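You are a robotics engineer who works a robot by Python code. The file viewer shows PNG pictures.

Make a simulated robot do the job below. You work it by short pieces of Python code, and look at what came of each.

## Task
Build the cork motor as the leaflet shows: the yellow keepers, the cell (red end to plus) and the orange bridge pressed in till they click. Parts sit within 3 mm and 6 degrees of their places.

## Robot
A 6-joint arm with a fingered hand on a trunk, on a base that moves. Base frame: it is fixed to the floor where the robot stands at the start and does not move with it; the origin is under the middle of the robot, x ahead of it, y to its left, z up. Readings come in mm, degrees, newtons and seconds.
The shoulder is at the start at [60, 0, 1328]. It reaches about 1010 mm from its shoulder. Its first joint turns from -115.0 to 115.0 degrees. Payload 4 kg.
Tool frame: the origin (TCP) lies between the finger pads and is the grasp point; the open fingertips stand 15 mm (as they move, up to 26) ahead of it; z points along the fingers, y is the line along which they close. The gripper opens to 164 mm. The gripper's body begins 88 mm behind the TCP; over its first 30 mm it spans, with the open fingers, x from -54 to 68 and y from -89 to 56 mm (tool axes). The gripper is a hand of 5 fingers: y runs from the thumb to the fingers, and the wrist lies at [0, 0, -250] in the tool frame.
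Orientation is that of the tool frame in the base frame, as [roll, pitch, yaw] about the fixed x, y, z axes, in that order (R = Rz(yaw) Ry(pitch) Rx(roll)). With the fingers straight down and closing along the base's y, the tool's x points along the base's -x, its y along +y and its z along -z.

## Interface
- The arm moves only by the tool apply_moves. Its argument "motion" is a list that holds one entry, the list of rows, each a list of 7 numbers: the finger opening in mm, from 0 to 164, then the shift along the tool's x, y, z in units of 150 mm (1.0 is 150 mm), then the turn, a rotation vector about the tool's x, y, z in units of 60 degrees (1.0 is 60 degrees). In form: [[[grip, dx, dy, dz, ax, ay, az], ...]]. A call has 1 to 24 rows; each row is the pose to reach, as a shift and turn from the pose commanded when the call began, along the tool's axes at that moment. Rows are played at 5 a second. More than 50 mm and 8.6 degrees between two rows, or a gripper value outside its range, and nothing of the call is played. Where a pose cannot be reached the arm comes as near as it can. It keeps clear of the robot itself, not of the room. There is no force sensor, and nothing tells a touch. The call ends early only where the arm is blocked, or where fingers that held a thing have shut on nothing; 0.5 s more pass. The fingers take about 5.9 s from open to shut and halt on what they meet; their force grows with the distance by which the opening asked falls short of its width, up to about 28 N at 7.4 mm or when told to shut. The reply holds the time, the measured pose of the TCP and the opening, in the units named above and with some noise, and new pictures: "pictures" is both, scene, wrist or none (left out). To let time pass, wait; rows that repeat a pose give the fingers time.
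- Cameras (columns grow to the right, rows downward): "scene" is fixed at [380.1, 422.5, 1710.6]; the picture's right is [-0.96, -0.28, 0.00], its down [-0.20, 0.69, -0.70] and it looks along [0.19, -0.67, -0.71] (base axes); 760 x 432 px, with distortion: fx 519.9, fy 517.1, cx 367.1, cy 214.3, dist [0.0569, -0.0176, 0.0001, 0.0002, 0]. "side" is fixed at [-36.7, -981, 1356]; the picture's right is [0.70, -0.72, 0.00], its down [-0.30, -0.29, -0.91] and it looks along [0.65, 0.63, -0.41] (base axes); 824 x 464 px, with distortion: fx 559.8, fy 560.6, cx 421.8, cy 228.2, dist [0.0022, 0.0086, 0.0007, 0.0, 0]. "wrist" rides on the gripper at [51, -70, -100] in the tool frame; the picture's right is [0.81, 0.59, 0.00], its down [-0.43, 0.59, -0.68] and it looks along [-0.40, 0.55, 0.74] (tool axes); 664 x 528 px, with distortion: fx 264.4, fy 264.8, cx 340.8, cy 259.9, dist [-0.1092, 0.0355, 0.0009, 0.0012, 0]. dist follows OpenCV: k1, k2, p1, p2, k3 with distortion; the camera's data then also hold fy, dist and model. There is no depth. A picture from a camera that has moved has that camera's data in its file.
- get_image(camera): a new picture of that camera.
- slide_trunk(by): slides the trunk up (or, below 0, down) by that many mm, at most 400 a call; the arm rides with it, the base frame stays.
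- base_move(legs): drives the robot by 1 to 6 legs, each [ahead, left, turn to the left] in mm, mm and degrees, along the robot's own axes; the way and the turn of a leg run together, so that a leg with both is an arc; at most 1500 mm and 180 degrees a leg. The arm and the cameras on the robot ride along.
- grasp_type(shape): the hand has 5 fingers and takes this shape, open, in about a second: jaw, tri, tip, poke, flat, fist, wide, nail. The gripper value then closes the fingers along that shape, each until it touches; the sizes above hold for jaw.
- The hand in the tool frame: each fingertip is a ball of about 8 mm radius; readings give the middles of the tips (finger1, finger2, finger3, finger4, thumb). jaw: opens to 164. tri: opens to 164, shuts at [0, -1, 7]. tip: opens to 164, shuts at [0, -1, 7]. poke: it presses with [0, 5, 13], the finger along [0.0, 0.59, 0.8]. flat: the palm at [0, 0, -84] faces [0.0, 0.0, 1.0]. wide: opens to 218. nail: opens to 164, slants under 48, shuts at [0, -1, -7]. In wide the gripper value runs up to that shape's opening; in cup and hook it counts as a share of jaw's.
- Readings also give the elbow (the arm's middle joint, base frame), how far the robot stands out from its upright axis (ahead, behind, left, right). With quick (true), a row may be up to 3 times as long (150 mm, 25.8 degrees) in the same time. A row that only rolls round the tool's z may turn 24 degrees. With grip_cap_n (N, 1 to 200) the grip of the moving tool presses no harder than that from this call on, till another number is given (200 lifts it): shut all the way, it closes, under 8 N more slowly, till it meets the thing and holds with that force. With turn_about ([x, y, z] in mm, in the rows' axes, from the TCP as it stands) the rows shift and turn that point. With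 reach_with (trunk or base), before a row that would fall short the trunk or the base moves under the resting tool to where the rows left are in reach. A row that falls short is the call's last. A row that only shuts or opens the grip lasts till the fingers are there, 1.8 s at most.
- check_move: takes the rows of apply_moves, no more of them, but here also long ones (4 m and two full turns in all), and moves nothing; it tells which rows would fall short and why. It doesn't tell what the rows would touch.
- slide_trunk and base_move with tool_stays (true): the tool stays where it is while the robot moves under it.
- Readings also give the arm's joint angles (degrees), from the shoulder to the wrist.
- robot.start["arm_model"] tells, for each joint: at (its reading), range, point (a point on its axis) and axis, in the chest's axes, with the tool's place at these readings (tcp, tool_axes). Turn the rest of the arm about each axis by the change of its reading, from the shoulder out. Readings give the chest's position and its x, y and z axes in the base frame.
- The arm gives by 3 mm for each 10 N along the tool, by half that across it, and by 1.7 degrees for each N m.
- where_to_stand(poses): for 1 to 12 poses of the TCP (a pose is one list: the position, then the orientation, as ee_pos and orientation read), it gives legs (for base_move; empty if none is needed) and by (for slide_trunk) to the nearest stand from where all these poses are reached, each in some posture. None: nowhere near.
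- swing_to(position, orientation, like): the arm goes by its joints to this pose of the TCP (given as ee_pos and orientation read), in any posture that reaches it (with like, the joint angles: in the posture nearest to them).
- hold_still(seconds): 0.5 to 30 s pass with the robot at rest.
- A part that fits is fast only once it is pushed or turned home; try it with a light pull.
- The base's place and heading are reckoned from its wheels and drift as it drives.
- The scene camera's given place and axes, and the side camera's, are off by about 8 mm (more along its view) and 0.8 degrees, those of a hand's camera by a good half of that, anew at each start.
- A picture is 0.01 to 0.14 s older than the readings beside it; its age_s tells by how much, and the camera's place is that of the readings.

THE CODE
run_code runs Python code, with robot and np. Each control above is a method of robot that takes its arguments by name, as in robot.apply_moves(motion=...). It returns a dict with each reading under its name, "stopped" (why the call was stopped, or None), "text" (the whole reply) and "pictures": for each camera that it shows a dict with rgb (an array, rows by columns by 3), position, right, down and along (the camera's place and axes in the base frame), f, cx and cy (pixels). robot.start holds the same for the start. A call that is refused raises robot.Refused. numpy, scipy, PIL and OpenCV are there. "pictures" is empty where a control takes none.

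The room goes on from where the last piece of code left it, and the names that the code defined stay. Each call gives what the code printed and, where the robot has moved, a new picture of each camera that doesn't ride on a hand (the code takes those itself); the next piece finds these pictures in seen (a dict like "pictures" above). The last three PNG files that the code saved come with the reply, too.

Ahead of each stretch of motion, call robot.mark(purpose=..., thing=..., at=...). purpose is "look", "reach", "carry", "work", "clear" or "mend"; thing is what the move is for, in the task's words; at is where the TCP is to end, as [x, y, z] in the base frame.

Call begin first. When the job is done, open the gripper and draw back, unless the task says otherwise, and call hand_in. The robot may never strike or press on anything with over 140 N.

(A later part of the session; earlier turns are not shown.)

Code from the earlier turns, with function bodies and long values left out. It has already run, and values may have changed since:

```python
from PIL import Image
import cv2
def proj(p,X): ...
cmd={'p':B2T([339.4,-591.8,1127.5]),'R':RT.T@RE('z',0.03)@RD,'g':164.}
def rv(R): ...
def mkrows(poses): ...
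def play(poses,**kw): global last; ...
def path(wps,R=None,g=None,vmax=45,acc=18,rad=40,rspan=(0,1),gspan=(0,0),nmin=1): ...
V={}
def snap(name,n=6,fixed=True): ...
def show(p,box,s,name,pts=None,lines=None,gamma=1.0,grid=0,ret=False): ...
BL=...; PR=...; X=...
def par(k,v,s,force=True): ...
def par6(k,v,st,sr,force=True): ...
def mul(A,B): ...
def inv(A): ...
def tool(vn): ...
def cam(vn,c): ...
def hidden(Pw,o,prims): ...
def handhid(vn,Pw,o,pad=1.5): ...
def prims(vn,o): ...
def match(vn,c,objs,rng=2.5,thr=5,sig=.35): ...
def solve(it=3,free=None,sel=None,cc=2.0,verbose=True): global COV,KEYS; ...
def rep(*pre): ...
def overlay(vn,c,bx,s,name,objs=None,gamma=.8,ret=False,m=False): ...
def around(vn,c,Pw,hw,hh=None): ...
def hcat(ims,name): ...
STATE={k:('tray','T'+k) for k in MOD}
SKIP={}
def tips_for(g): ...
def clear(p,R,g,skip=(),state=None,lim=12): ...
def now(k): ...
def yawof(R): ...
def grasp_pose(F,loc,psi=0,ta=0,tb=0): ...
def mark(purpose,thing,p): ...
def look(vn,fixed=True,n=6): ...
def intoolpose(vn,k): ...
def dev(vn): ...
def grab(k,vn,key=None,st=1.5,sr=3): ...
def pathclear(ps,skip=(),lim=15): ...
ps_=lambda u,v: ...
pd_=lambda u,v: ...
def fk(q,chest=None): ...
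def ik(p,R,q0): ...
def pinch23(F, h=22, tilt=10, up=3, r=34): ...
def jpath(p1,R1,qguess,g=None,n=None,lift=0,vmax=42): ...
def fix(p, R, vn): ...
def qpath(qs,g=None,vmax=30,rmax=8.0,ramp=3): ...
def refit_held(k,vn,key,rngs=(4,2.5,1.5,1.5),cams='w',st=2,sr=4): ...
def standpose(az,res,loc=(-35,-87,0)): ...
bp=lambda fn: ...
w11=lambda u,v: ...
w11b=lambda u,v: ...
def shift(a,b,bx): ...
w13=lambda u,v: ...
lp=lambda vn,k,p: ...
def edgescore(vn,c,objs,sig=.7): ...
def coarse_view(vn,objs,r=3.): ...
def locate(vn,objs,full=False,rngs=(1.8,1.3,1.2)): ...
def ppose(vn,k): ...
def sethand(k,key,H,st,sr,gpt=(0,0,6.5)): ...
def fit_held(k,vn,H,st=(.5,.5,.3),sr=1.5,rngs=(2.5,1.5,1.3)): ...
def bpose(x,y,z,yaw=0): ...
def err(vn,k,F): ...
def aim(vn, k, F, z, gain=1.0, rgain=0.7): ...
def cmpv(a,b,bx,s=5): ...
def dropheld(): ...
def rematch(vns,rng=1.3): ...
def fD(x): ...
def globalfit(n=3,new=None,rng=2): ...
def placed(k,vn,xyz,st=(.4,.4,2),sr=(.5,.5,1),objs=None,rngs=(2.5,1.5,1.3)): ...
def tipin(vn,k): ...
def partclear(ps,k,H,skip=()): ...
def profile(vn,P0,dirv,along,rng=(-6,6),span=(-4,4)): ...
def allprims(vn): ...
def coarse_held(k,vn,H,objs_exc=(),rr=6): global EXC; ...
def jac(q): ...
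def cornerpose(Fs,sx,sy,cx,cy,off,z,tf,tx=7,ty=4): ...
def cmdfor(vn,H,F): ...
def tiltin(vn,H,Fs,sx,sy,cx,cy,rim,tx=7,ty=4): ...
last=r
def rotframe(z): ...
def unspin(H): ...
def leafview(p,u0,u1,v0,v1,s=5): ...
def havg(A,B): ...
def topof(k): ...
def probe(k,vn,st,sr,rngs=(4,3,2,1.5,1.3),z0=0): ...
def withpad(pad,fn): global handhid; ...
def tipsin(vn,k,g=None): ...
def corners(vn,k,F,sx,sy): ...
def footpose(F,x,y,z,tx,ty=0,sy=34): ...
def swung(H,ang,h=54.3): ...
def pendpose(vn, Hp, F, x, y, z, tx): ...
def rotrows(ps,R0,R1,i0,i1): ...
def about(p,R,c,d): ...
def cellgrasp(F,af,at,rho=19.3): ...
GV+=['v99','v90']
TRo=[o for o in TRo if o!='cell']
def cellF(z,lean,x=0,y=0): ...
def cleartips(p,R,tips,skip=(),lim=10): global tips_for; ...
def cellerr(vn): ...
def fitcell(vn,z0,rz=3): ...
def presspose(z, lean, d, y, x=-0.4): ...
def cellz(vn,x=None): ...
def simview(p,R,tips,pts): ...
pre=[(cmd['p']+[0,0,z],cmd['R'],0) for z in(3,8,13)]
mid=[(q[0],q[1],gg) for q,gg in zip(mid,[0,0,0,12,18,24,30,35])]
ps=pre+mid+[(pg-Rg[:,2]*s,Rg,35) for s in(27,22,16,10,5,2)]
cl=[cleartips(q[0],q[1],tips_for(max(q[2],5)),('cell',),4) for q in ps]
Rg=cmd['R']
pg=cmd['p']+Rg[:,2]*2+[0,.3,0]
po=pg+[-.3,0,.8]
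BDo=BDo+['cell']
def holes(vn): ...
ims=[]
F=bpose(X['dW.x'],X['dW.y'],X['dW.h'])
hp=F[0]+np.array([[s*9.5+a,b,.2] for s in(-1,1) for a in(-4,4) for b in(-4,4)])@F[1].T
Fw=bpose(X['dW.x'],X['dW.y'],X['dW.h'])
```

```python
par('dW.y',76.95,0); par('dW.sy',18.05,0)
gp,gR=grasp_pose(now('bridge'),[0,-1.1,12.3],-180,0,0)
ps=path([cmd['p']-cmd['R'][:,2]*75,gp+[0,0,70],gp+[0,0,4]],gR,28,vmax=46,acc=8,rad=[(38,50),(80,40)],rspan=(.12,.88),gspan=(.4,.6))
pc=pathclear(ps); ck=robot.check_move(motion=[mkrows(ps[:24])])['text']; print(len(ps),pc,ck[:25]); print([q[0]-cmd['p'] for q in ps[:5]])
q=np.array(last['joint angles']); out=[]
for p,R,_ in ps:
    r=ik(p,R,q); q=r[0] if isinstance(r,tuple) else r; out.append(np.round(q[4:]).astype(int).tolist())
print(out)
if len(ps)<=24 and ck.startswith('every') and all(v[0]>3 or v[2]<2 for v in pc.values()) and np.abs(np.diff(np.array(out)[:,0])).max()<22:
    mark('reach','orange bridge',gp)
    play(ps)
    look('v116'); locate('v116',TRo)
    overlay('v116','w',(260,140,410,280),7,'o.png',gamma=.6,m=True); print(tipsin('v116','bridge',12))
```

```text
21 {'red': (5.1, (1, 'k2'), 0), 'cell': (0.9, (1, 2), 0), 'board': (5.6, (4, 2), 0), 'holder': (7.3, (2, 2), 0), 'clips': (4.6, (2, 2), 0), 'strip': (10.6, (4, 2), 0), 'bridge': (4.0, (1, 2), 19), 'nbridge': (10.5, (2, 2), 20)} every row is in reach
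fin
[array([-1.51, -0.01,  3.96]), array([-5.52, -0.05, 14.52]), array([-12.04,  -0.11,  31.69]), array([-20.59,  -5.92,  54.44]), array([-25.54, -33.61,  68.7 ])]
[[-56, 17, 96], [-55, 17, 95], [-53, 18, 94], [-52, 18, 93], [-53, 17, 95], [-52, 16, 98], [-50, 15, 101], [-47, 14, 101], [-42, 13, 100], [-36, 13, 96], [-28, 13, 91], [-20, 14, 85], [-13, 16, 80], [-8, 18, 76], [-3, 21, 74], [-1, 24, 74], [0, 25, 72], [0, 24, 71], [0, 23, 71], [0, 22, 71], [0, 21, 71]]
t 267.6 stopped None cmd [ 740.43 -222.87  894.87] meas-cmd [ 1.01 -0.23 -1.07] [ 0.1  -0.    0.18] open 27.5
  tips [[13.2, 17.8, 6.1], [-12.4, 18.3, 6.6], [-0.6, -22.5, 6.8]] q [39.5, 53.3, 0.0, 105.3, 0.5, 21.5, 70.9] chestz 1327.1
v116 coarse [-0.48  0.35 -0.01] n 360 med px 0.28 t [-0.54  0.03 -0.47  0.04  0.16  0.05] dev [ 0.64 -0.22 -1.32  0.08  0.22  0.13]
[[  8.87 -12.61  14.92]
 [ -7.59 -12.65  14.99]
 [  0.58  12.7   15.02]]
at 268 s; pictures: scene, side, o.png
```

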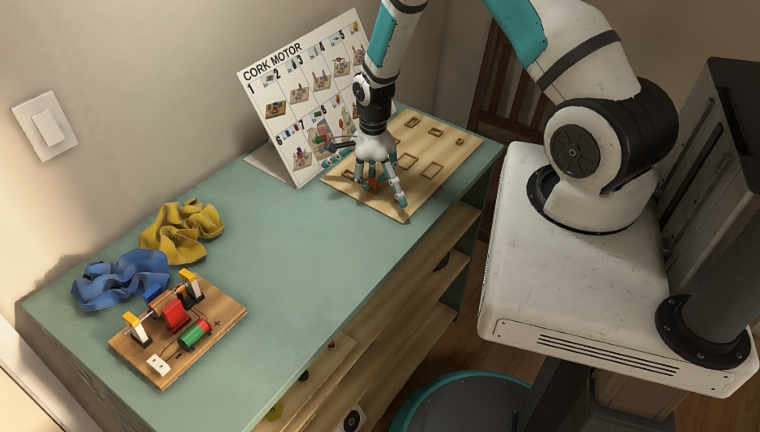

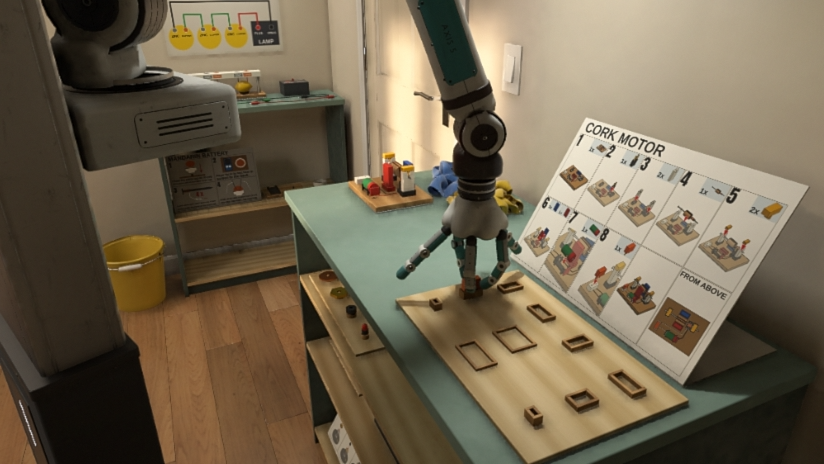

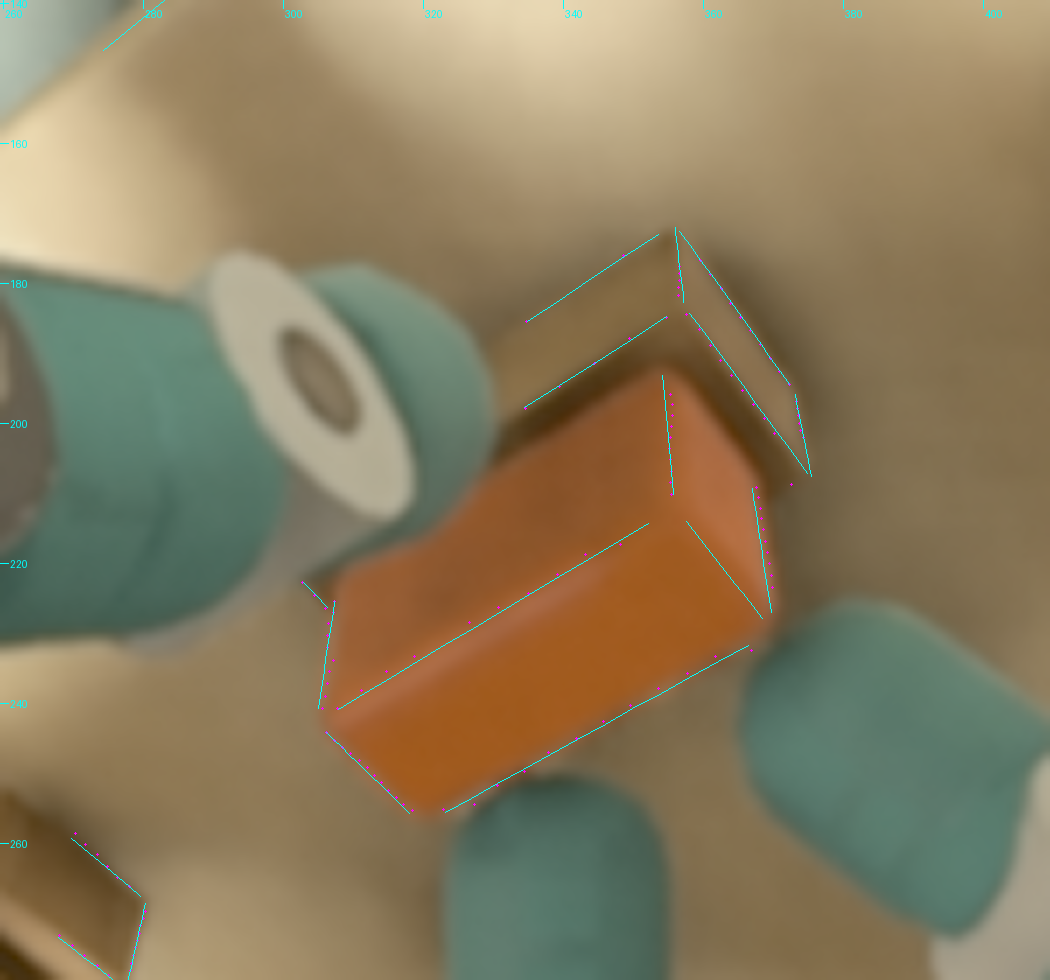

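```python
print({k:PR[k] for k in X if k.startswith(('dbridge','Tbridge','dnest.hb'))}, 'bridge' in SKIP)
V['_']={'state':STATE}; print(prims('_','nbridge')); del V['_']
par('Tbridge.z',14.6,.5); par('dbridge.h',19.2,1); par('dbridge.r',2,.5)
for k in [k for k in BL if len(k)>2 and k[2]=='strip']: BL.pop(k)
for k in [k for k in BL if k[0] not in GV+['v0','v116'] and str(k[0]).startswith('v')]: BL.pop(k)
GV+=['v116']; globalfit(4,'v116',2)
rep('dbridge','Tbridge','dnest','t_v116','dW','he'); print(dev('v116'),tipsin('v116','bridge',12))
overlay('v116','w',(290,165,390,270),9,'o.png',gamma=.6,m=True)
print([(k[0],len(BL[k].W)) for k in BL if len(k)>2 and k[2]=='bridge'])
```

```text
{'dbridge.sx': (34.0, 1.5), 'dbridge.sy': (12.0, 1.5), 'dbridge.h': (20.0, 1.5), 'dbridge.px': (9.5, 0.5), 'dbridge.pr': (2.0, 0.3), 'dbridge.pl': (11.0, 3.0), 'dnest.hb': (14.0, 2.0), 'Tbridge.x': (-4.0, 2.0), 'Tbridge.y': (149.7, 2.0), 'Tbridge.z': (15.3, 2.0), 'Tbridge.rx': (0.0, 0.0), 'Tbridge.ry': (0.0, 0.0), 'Tbridge.rz': (0.0, 0.5), 'dbridge.r': (0.8, 0.5)} False
[('box', array([ 740.71, -221.78,  864.79]), array([[ 1.  ,  0.01, -0.  ],
       [-0.01,  1.  ,  0.  ],
       [ 0.  , -0.  ,  1.  ]]), array([18.82,  8.89,  6.89]))]
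dbridge sx=31.60(0.11) sy=13.05(0.07) h=19.85(0.14) px=9.50(0.00) pr=2.00(0.00) pl=11.00(0.00) r=1.67(0.17)
Tbridge x=-2.97(0.10) y=150.20(0.09) z=13.88(0.12) rz=-0.21(0.10)
dnest w=3.94(0.02) h=7.45(0.05) cl=1.42(0.02) hc=4.47(0.05) hk=12.55(0.08) kx=13.87(0.09) ky=19.84(0.11) hb=13.86(0.10) bx=37.63(0.10) by=17.74(0.05)
t_v116 x=-0.25(0.17) y=-0.27(0.17) z=-0.30(0.15) rx=0.03(0.04) ry=0.09(0.05) rz=0.05(0.04)
dW x=-42.77(0.04) sx=38.04(0.04) h=13.56(0.04)
he x=-4.86(0.15) y=4.94(0.13) z=0.50(0.22) rx=-0.51(0.02) ry=0.34(0.02) rz=-0.30(0.03)
[ 0.93 -0.51 -1.15  0.07  0.14  0.14] [[  8.9  -12.75  14.83]
 [ -7.56 -12.81  14.88]
 [  0.58  12.54  14.93]]
[('v1', 40), ('v53', 1), ('v57', 58), ('v78', 98), ('v116', 81), ('v0', 27), ('v0', 47)]
at 268 s; pictures: o.png
```

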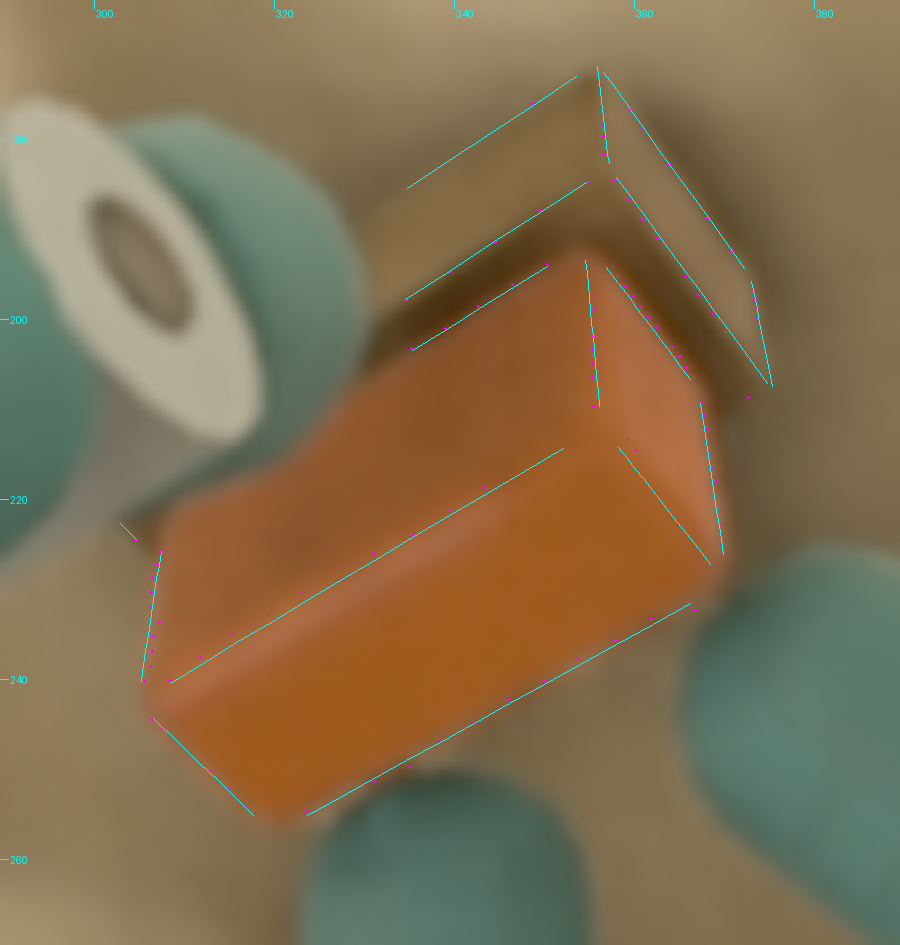

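```python
par('dW.x',-42.5,0); par('dW.h',13.85,0)
R=cmd['R']; p1=cmd['p']+np.array([-.7,.1,-2.8])
play([(p1,R,22)]+[(p1,R,9.5)]*3,grip_cap_n=4)
TRo=[o for o in TRo if o!='bridge']
look('v117',False,n=8); locate('v117',TRo)
print(tipsin('v117','bridge'),last['fingertips'])
DG=np.diag([1,-1,-1.])
Hn=intoolpose('v117','bridge'); print(Hn[0],rv(Hn[1]@DG))
Hf=withpad(-2,lambda:fit_held('bridge','v117',Hn,st=(.5,.5,.3),sr=1)); print(Hf[0],rv(Hf[1]@DG))
Fs=bpose(-42.5,76.97,13.9)
p0=cmd['p'].copy(); R0=cmd['R']; g=cmd['g']
if last['opening']>10:
    mark('carry','orange bridge',mul(Fs,inv(Hf))[0])
    play([(p0+[0,0,z],R0,g) for z in (1.5,5,10,17,24)])
    look('v118',False,n=10); locate('v118',TRo)
    H1=withpad(-2,lambda:fit_held('bridge','v118',havg(Hn,Hf),st=(.5,.5,.3),sr=1.5)); print(H1[0],rv(H1[1]@DG))
    hcat([withpad(-2,lambda:overlay(v,'w',(295,155,385,270),7,None,gamma=.6,m=True,ret=True)) for v in('v117','v118')]+[cmpv('v117','v118',(295,155,385,270),7)],'o.png')
```

```text
t 269.5 stopped None cmd [ 739.73 -222.77  892.07] meas-cmd [ 0.67  1.63 -0.37] [ 0.1  -0.    0.08] open 12.5
  tips [[8.3, 11.9, 6.5], [-8.2, 12.7, 7.3], [-0.3, -12.6, 6.9]] q [39.5, 53.5, 0.0, 105.4, 0.5, 21.2, 70.9] chestz 1327.1
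v117 coarse [ 0.27 -0.66 -1.28] n 212 med px 0.2 t [ 0.29 -0.42 -0.76  0.07 -0.01  0.01] dev [ 0.36  0.37 -0.43  0.19  0.08  0.07]
[[  7.68 -12.35  13.24]
 [ -8.82 -13.19  12.47]
 [ -0.98  12.13  12.98]] [[102.7, -33.1, -1.8], [8.3, 11.9, 6.5], [-8.2, 12.7, 7.3], [-100.3, -32.8, -1.9], [-0.3, -12.6, 6.9]]
[ 0.68 -0.4  19.82] [-0.28  0.11  0.13]
held bridge d [ 0.33 -0.44 -0.29 -0.24  2.34 -1.18] n 83 med px 0.33
[ 1.54 -0.8  19.49] [-0.52  2.45 -1.04]
t 270.9 stopped None cmd [ 739.73 -222.77  916.07] meas-cmd [0.72 0.05 0.43] [ 0.1  -0.    0.08] open 12.5
  tips [[8.3, 11.9, 6.5], [-8.2, 12.7, 7.3], [-0.3, -12.6, 6.9]] q [39.6, 49.9, 0.0, 107.2, 0.5, 22.9, 70.9] chestz 1327.1
v118 coarse [-0.72 -0.48 -0.88] n 235 med px 0.2 t [-0.71 -0.21 -0.81 -0.    0.08  0.04] dev [-0.39 -0.01  0.18  0.1   0.16  0.05]
held bridge d [ 0.08 -0.1  -0.18 -2.15  1.26 -0.17] n 84 med px 0.29
[ 1.48 -0.21 19.46] [-2.56  2.53 -0.65]
at 271 s; pictures: scene, side, o.png
```

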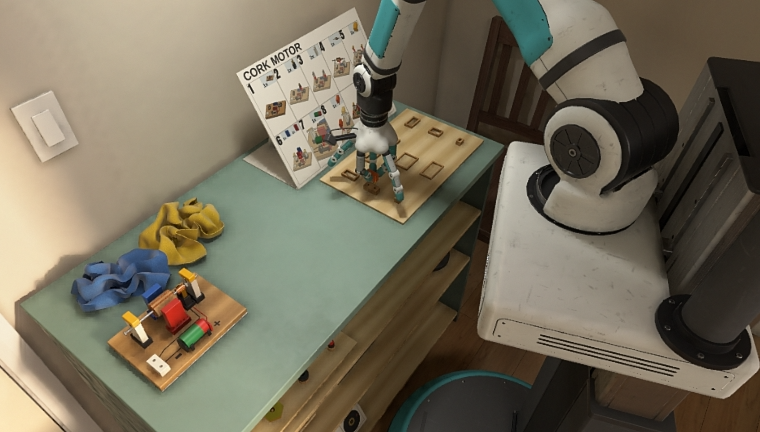

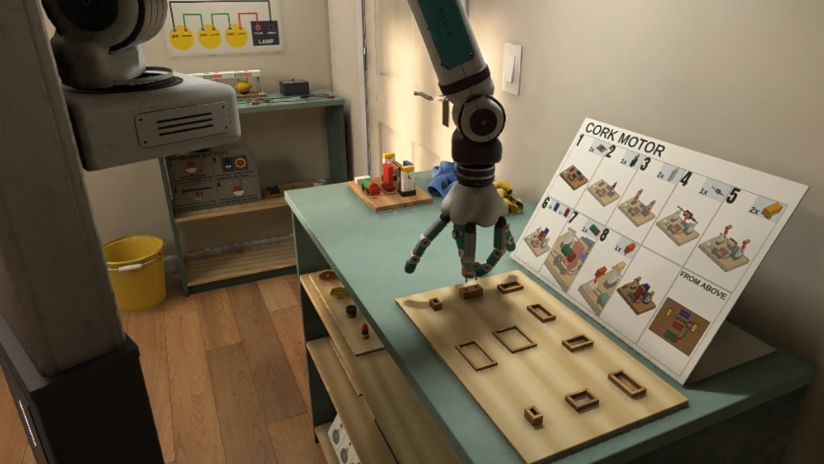

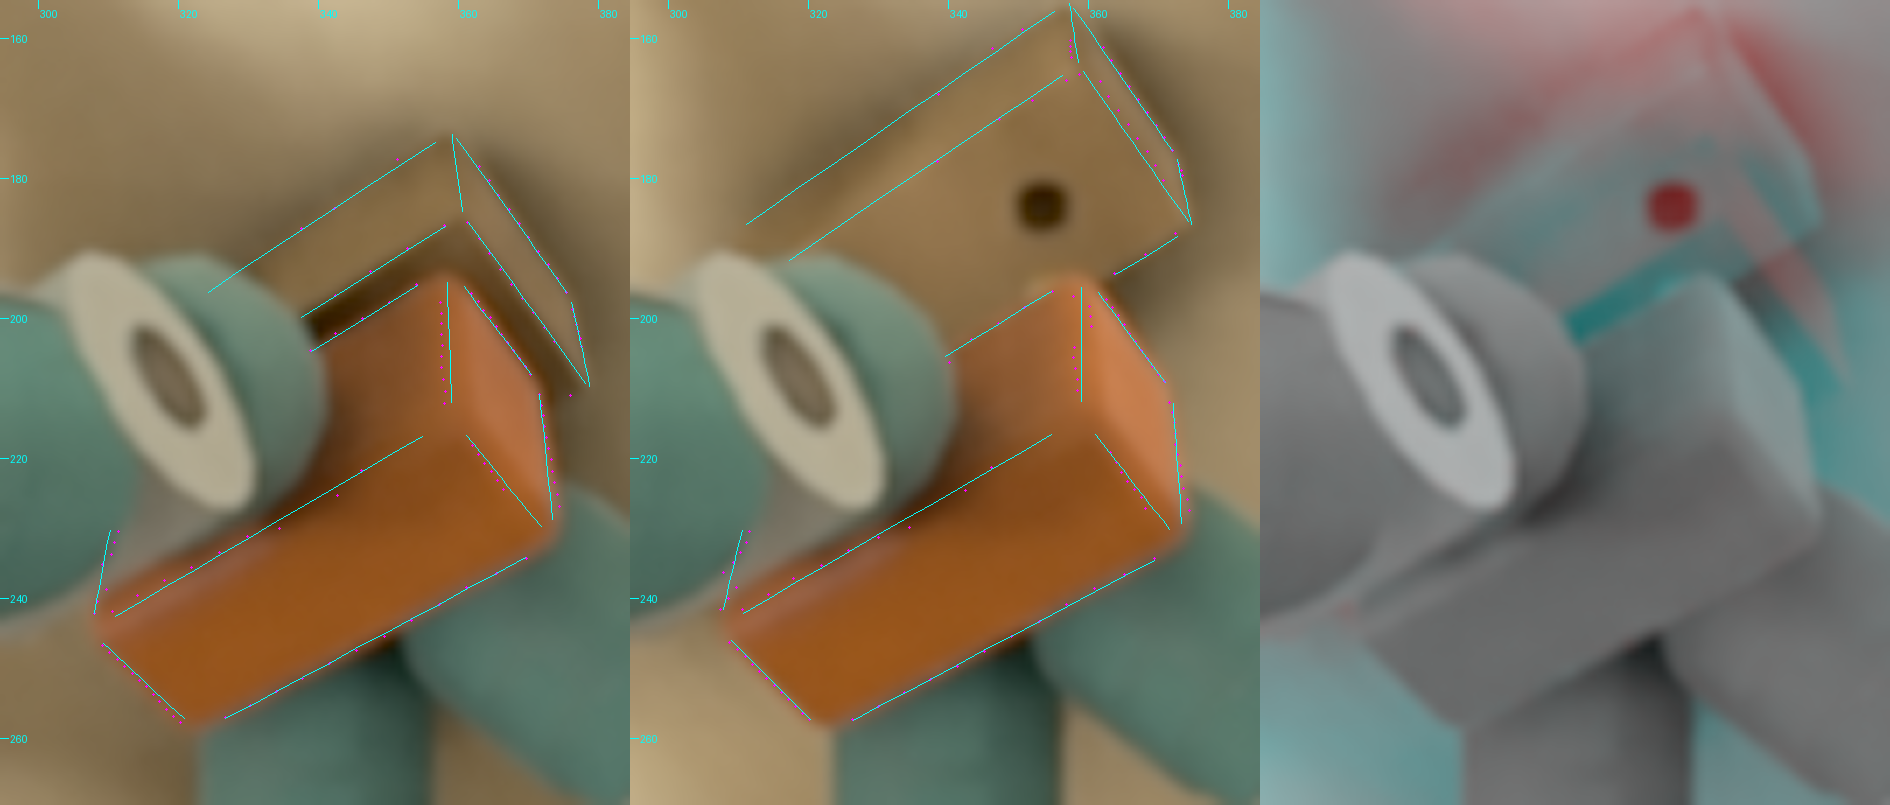

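```python
q=prims('v118','nbridge')[0]; Fn=(q[1]+q[2][:,2]*q[3][2],q[2]); print('bridge in nest',mul(inv(Fn),ppose('v116','bridge'))[0])
def hole1(vn,F,cx):
    p=cam(vn,'w'); xs=np.arange(cx-6,cx+6.01,.1); ys=np.arange(-6,6.01,.1); G=np.stack(np.meshgrid(xs,ys),-1)
    U=proj(p,F[0]+np.c_[G.reshape(-1,2),np.zeros(G.size//2)]@F[1].T).reshape(G.shape).astype(np.float32); gr=cv2.remap(p['f32'].astype(np.float32),U,None,cv2.INTER_CUBIC).mean(2)
    r=np.hypot(G[...,0]-cx,G[...,1]); bg=np.median(gr[(r>4.3)&(r<5.3)]); m=(r<4.3); lo=np.percentile(gr[m],8); w=np.clip(((bg-gr)/(bg-lo)-.2)/.3,0,1)*m
    return np.r_[(G*w[...,None]).sum((0,1))/w.sum(),np.sqrt(w.sum()*.01/np.pi)]
h=hole1('v118',Fn,9.5); print('nest hole',h)
Fn2=mul(Fn,(np.array([h[0]-9.53,h[1],0]),np.eye(3))); Hnest=mul(inv(tool('v117')),Fn2); print(Hnest[0],rv(Hnest[1]@DG))
for nm,Hh in(('nest',Hnest),('Hn',Hn),('Hf',Hf),('H1',H1)): print(nm,'pin tips mid',Hh[0]+Hh[1]@[0,0,-11.5],'+x pin',Hh[0]+Hh[1]@[9.5,0,-11.5])
p=cam('v118','w'); A=np.linspace(0,2*np.pi,37); L=[]
for Hh,col in((Hnest,(0,255,255)),(H1,(255,0,255))):
    P=mul(tool('v118'),Hh); L.append((proj(p,P[0]+np.c_[9.5+2*np.cos(A),2*np.sin(A),0*A-12]@P[1].T),col))
sd=snap('v118s',12,True)
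pd_=cam('v118','w'); V['v118s']['state']=dict(STATE); pS=cam('v118s','d'); P=mul(tool('v118'),Hnest)
Ls=[(proj(pS,P[0]+np.array([[s*9.5,0,0],[s*9.5,0,-12]])@P[1].T),(0,255,255)) for s in(-1,1)]
hcat([show(p,(338,175,372,209),18,None,lines=L,gamma=.6,ret=True),show(p,(338,175,372,209),18,None,gamma=.6,ret=True),show(pS,around('v118s','d',P[0],17),18,None,lines=Ls,gamma=.6,ret=True)],'o.png')
```

```text
bridge in nest [-0.15 -0.01  0.03]
nest hole [9.5  0.19 2.54]
[ 0.8  -0.61 19.84] [-0.28  0.11 -0.08]
nest pin tips mid [ 0.83 -0.55 31.34] +x pin [10.33 -0.57 31.33]
Hn pin tips mid [ 0.7  -0.35 31.32] +x pin [10.2  -0.33 31.3 ]
Hf pin tips mid [ 2.04 -0.7  30.98] +x pin [11.53 -0.88 30.57]
H1 pin tips mid [ 1.99  0.3  30.94] +x pin [11.48  0.18 30.52]
at 271 s; pictures: o.png
```

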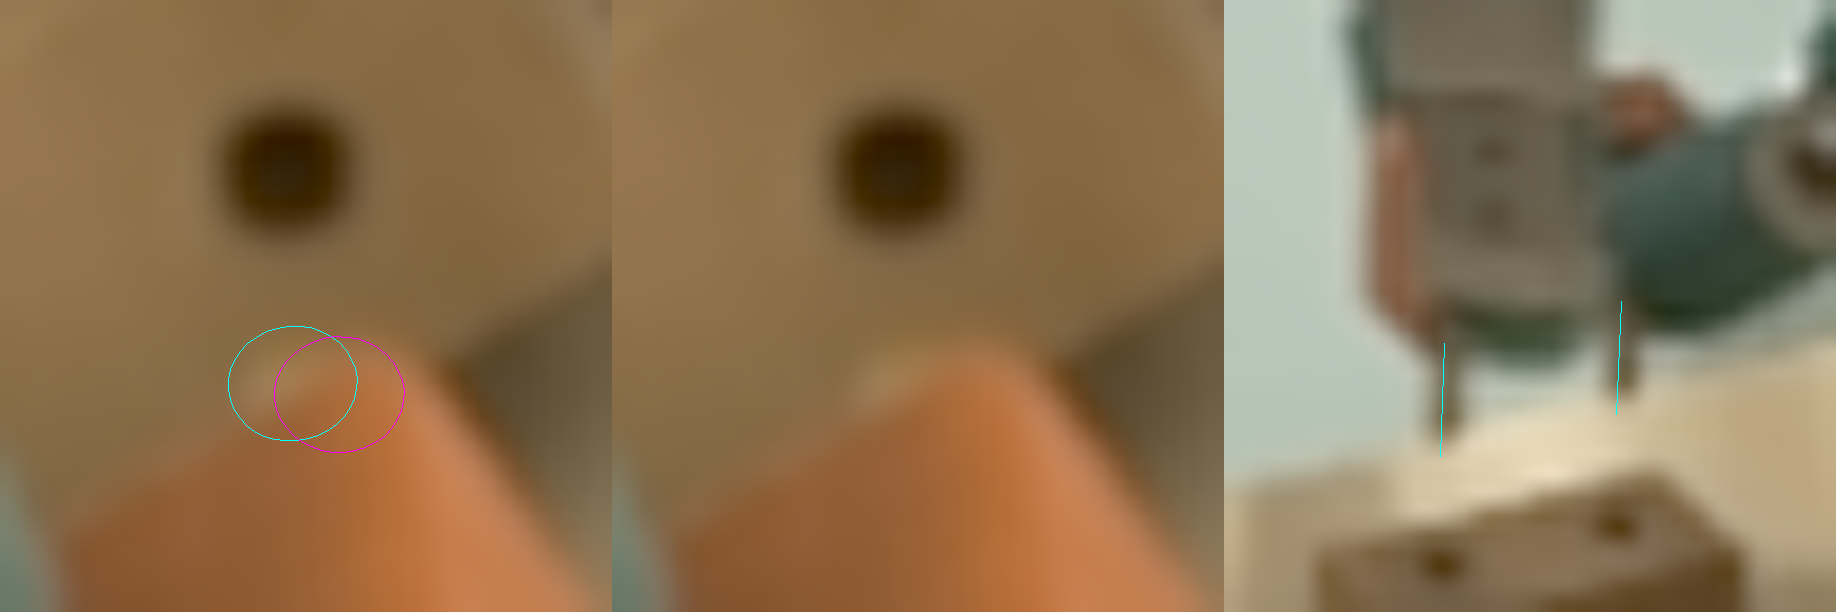

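```python
X['dbridge.pl']=10.5
H=(Hnest[0]+[.15,0,0],Hnest[1]); sethand('bridge','Hbr',H,.3,1)
tp,tR=mul(mul(Fs,(np.array([0,0,16.]),np.eye(3))),inv(H)); print(tp)
ps=path([cmd['p']+[0,0,40],tp+[-6,0,58],tp],tR,g,vmax=44,acc=8,rad=[(28,60),(45,42)],rspan=(.2,.8))
T=np.array(last['fingertips']); cl=[c+(i,) for i,q in enumerate(ps) for c in cleartips(q[0],q[1],T,('bridge',),15)]; qc=partclear(ps,'bridge',H); print(len(ps),cl,qc)
if len(ps)<=24 and all(c[1]>6 for c in cl):
    play(ps)
    look('v119',False,n=10); locate('v119',BDo); print(err('v119','bridge',Fs))
    hcat([withpad(-2,lambda:overlay('v119','w',(295,155,395,270),7,None,gamma=.6,m=True,ret=True)),cmpv('v118','v119',(295,155,395,270),7)],'o.png')
    print(hole1('v119',Fs,9.5))
```

```text
[764.28 377.68 917.71]
21 [] {'white': (16.0, 20)}
t 276.2 stopped None cmd [764.28 377.68 917.71] meas-cmd [1.04 1.29 0.59] [-0.09  0.08  0.13] open 12.5
  tips [[8.6, 11.9, 5.5], [-9.1, 10.8, 6.4], [-0.1, -13.9, 7.1]] q [-21.6, 66.9, 0.0, 68.4, 0.5, 44.3, 131.7] chestz 1326.6
v119 coarse [-0.75 -0.01  0.4 ] n 293 med px 0.27 t [-0.38 -0.03  0.65 -0.03  0.33 -0.16] dev [ 0.46  1.48  0.97 -0.09  0.41 -0.05]
[ 0.31  1.45 16.96 -0.1   0.41 -0.05]
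[ 9.12 -0.8   3.17]
at 276 s; pictures: scene, side, o.png
```

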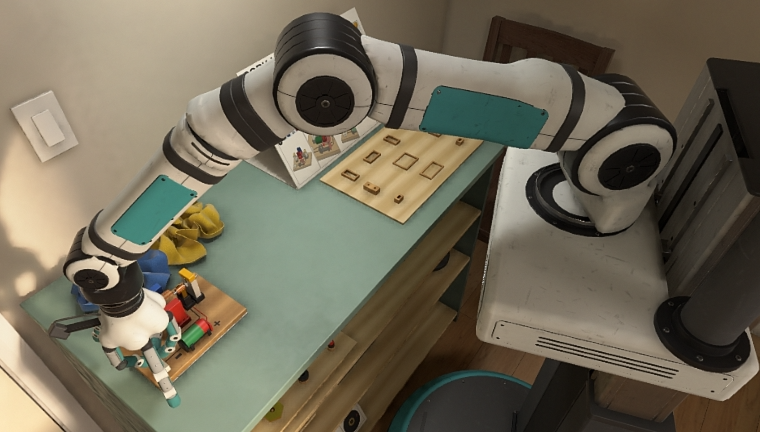

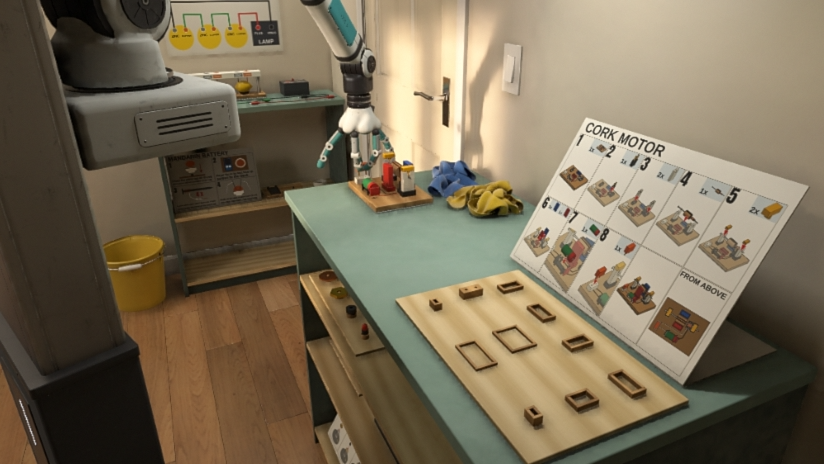

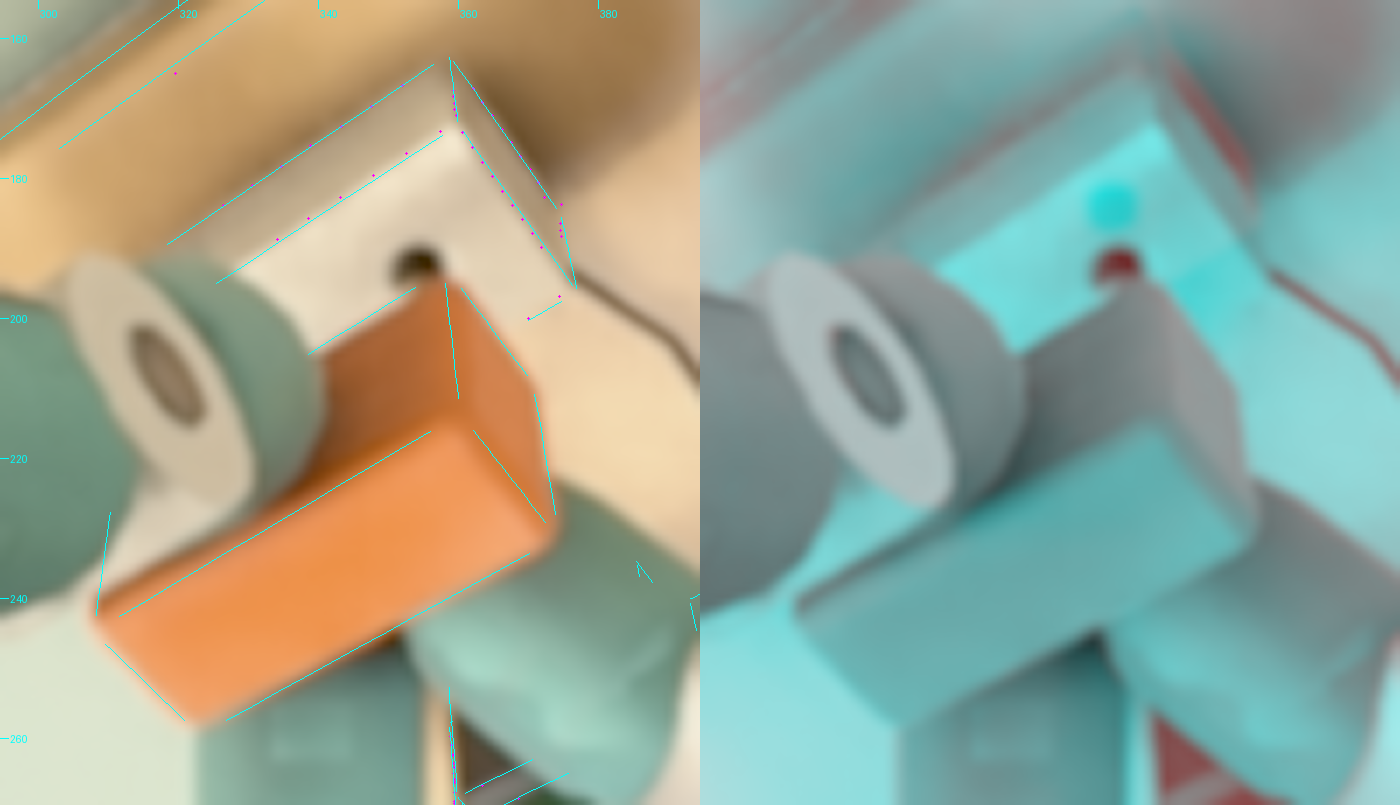

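```python
def holeview(vn,s=18):
    p=cam(vn,'w'); P=mul(tool(vn),H)
    L=[(proj(p,Fs[0]+np.c_[9.53+2.55*np.cos(A),2.55*np.sin(A),0*A]@Fs[1].T),(0,255,255)),(proj(p,P[0]+np.c_[9.5+2*np.cos(A),2*np.sin(A),0*A-10.5]@P[1].T),(255,0,255))]
    return [show(p,(340,178,372,210),s,None,lines=L,gamma=.8,ret=True),show(p,(340,178,372,210),s,None,gamma=.8,ret=True)]
hcat(holeview('v119'),'o2.png')
pa,Ra=aim('v119','bridge',Fs,12.0,gain=.85,rgain=.5)
play([(pa+[0,0,2.5],Ra,g),(pa,Ra,g)])
look('v120',False,n=10); locate('v120',BDo); print(err('v120','bridge',Fs))
hcat(holeview('v120')+[cmpv('v119','v120',(295,155,395,270),5)],'o.png')
```

```text
t 277.1 stopped None cmd [763.95 376.44 912.75] meas-cmd [-0.24  1.09  1.05] [-0.14  0.29  0.11] open 12.5
  tips [[8.6, 11.9, 5.5], [-9.1, 10.8, 6.4], [-0.1, -13.9, 7.1]] q [-21.7, 67.3, 0.0, 68.4, 0.5, 43.9, 131.7] chestz 1326.6
v120 coarse [-0.63  1.18  1.08] n 253 med px 0.37 t [-0.95  0.75  0.37 -0.08 -0.16  0.06] dev [-1.12  1.83  0.66 -0.21  0.13  0.18]
[-1.44  0.52 11.7  -0.16 -0.08  0.2 ]
at 277 s; pictures: scene, side, o2.png, o.png
```

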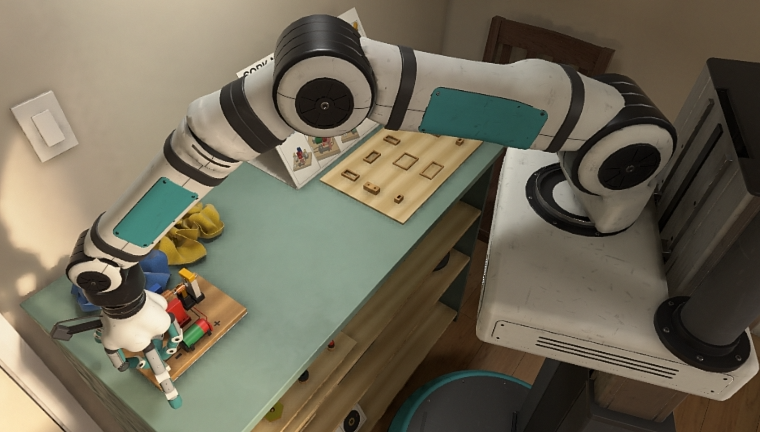

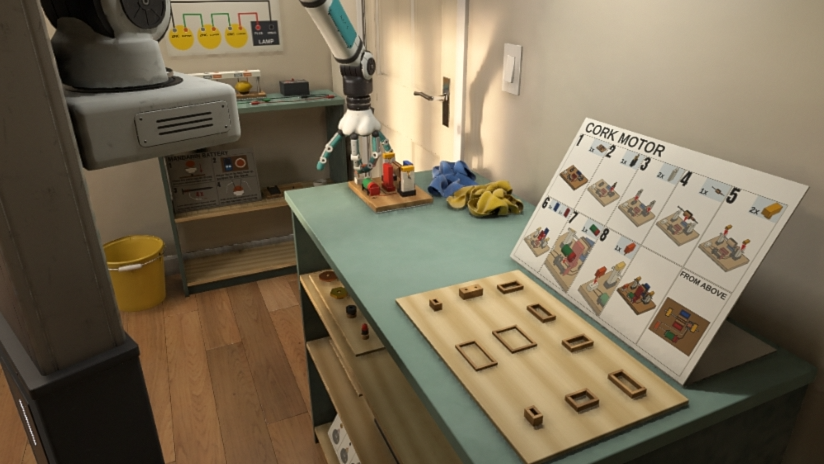

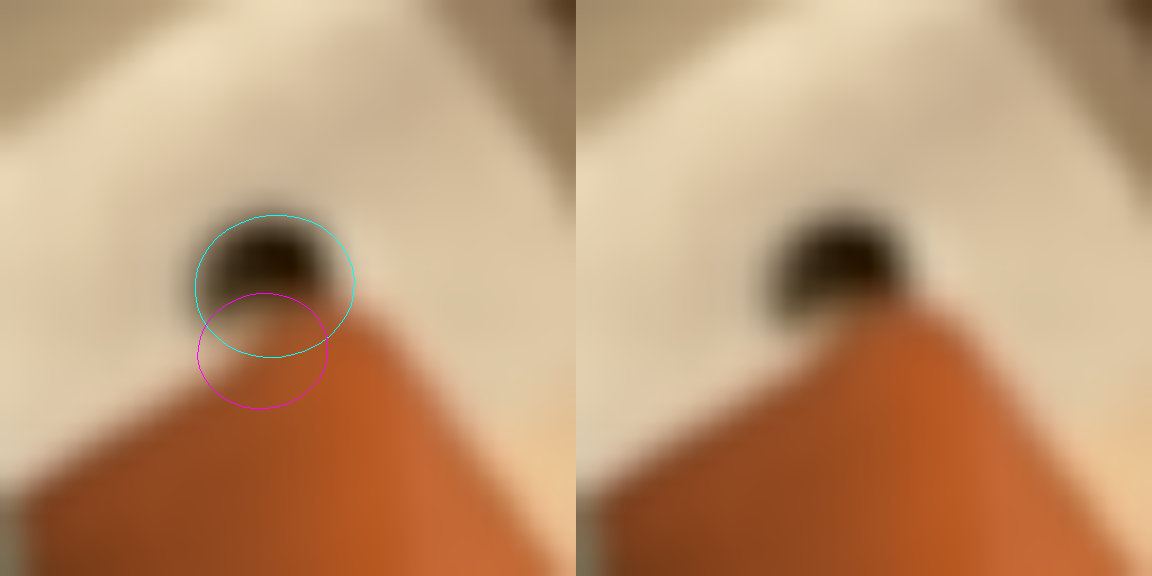

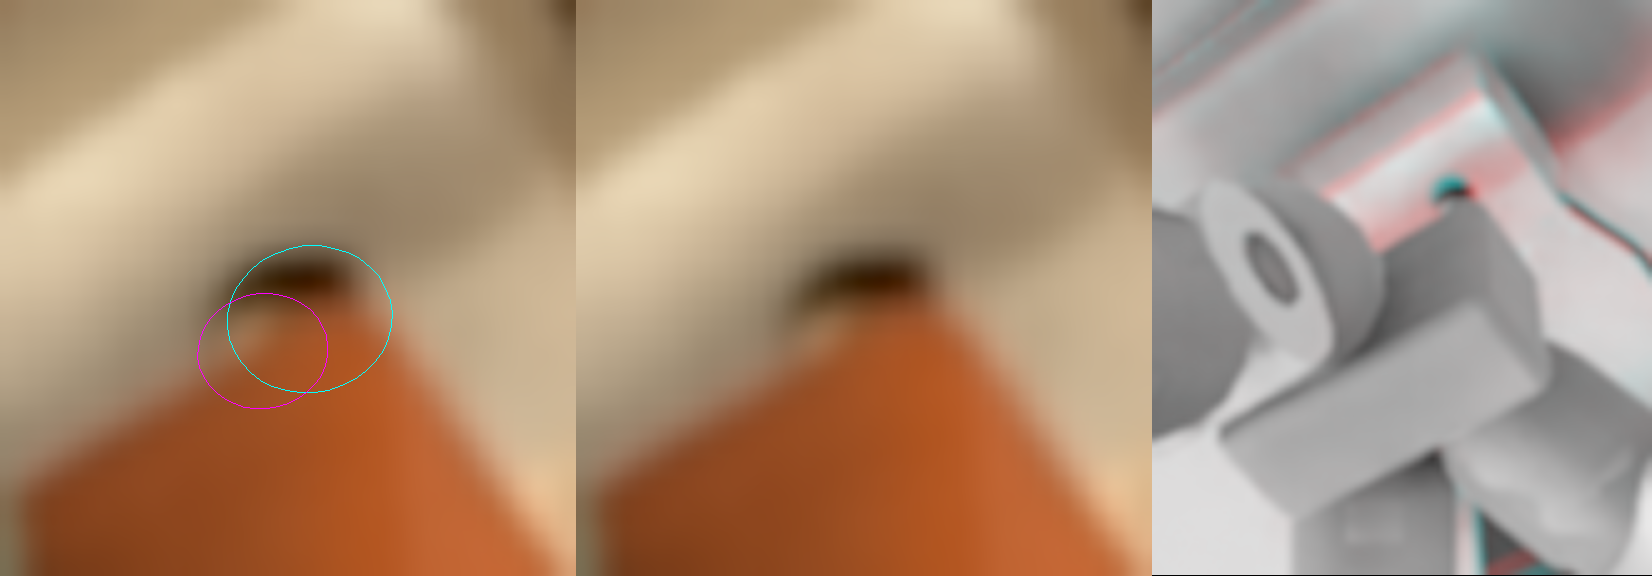

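```python
for vn in('v119','v120'):
    for rng in(2,1.5,1.3):
        match(vn,'w',BDo,rng,sig=.6); match(vn,'w',['white'],rng,sig=.15)
        solve(2,free=lambda k:k.startswith('t_'+vn+'.'),sel=lambda k:k[0]==vn,verbose=False)
    print(vn,dev(vn),err(vn,'bridge',Fs),{k[2]:(len(BL[k].W),round(float(np.median(np.abs(BL[k]()/BL[k].W))),2)) for k in BL if k[0]==vn})
hcat(holeview('v119',14)+holeview('v120',14),'o.png')
hcat([withpad(-2,lambda:overlay(v,'w',(310,155,390,215),11,None,gamma=.8,m=True,ret=True,objs=['white'])) for v in('v119','v120')],'o2.png')
```

```text
v119 [ 0.53  1.28  0.89 -0.03  0.41 -0.04] [ 0.39  1.27 16.88 -0.04  0.41 -0.04] {'board': (10, 0.75), 'sL': (72, 0.34), 'sred': (78, 0.23), 'holder': (7, 0.07), 'clips': (13, 0.18), 'postB': (20, 0.59), 'rotor': (15, 0.71), 'k2': (6, 0.25), 'red': (6, 0.54), 'cell': (34, 0.69), 'white': (45, 0.2)}
v120 [-0.89  1.55  0.11 -0.17  0.16 -0.01] [-1.22  0.25 11.15 -0.12 -0.05  0.01] {'board': (10, 0.32), 'sL': (53, 0.43), 'sred': (56, 0.25), 'holder': (11, 0.28), 'clips': (13, 0.21), 'postB': (33, 0.71), 'rotor': (5, 0.98), 'k2': (2, 0.52), 'red': (6, 0.45), 'cell': (33, 0.84), 'white': (42, 0.23)}
at 277 s; pictures: o.png, o2.png
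```

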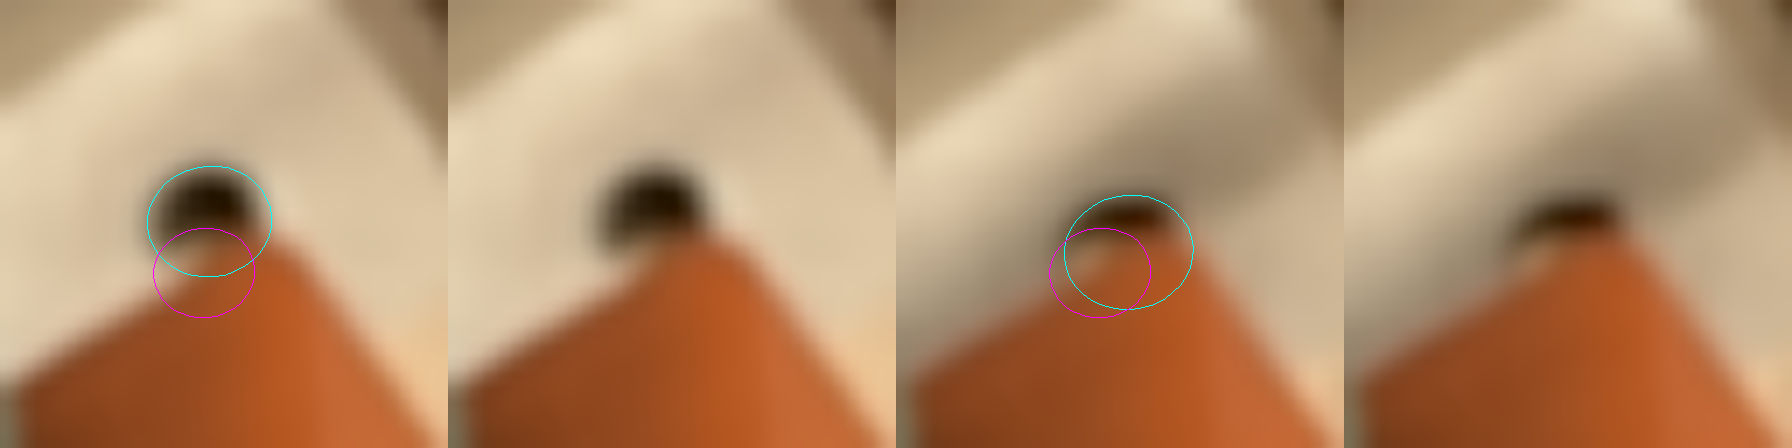

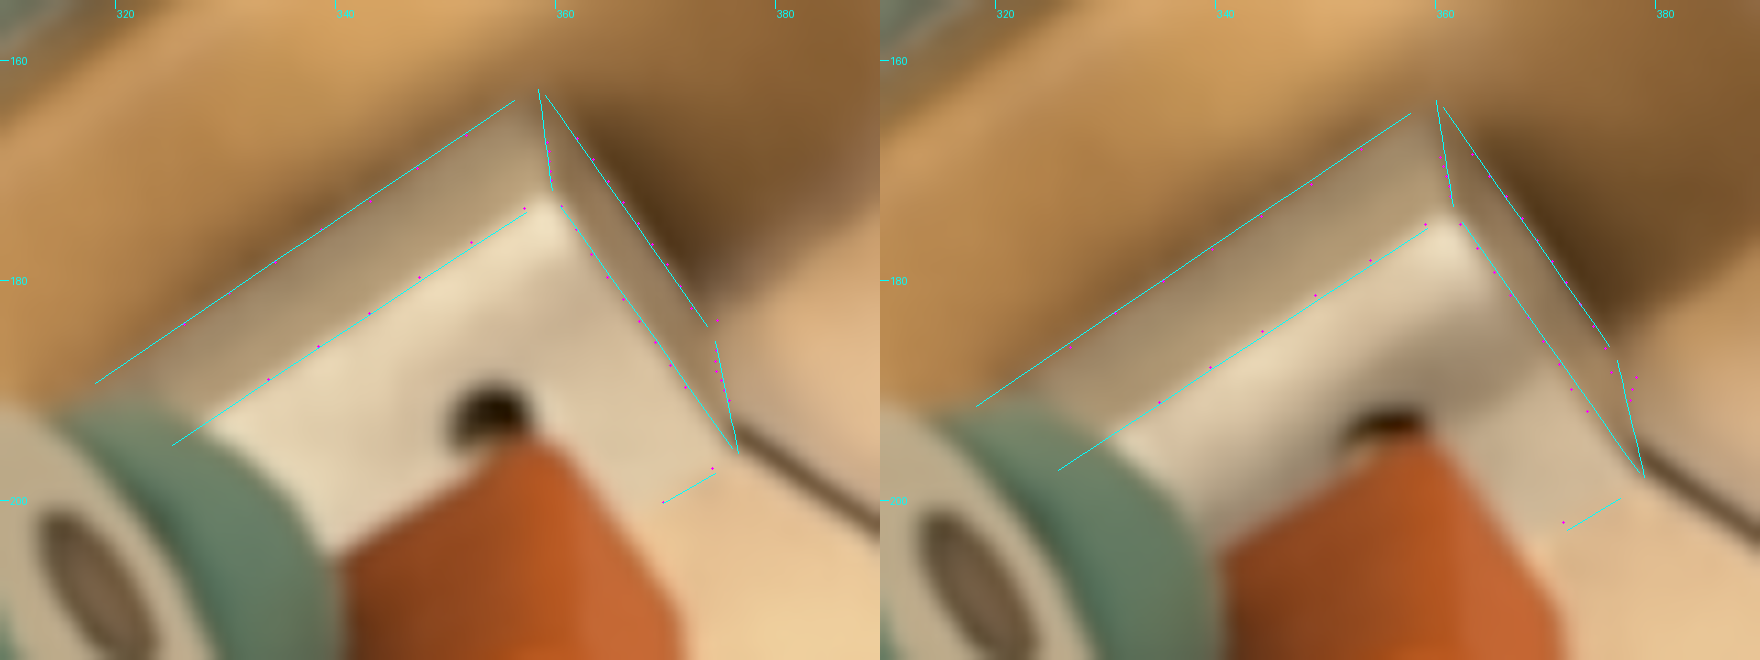

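```python
def locw(vn):
    locate(vn,BDo)
    for rng in(2,1.5,1.3):
        match(vn,'w',BDo,rng,sig=.6); match(vn,'w',['white'],rng,sig=.15)
        solve(2,free=lambda k:k.startswith('t_'+vn+'.'),sel=lambda k:k[0]==vn,verbose=False)
    print(vn,dev(vn),err(vn,'bridge',Fs))
pb=cmd['p']+[.8,-.15,0]; Rb=cmd['R']
play([(pb-[0,0,z],Rb,g) for z in(0,.8,1.8,3)])
look('v121',False,n=10); locw('v121')
hcat(holeview('v121',14)+[cmpv('v120','v121',(295,155,395,270),6)],'o.png')
```

```text
t 278.2 stopped None cmd [764.75 376.29 909.75] meas-cmd [ 1.18  0.14 -0.55] [-0.14  0.29  0.11] open 11.6
  tips [[10.2, 11.9, 7.4], [-8.1, 11.9, 7.5], [0.4, -13.0, 6.5]] q [-21.5, 68.0, 0.0, 67.7, 0.6, 43.9, 131.5] chestz 1326.6
v121 coarse [-0.39  1.01  1.08] n 273 med px 0.3 t [-0.01  0.85  0.8  -0.07  0.37 -0.19] dev [ 0.96  1.59  0.46 -0.17  0.7  -0.12]
v121 [ 0.85  1.38  0.42 -0.1   0.61 -0.  ] [ 1.16 -0.03  8.45 -0.05  0.4   0.02]
at 278 s; pictures: scene, side, o.png
```

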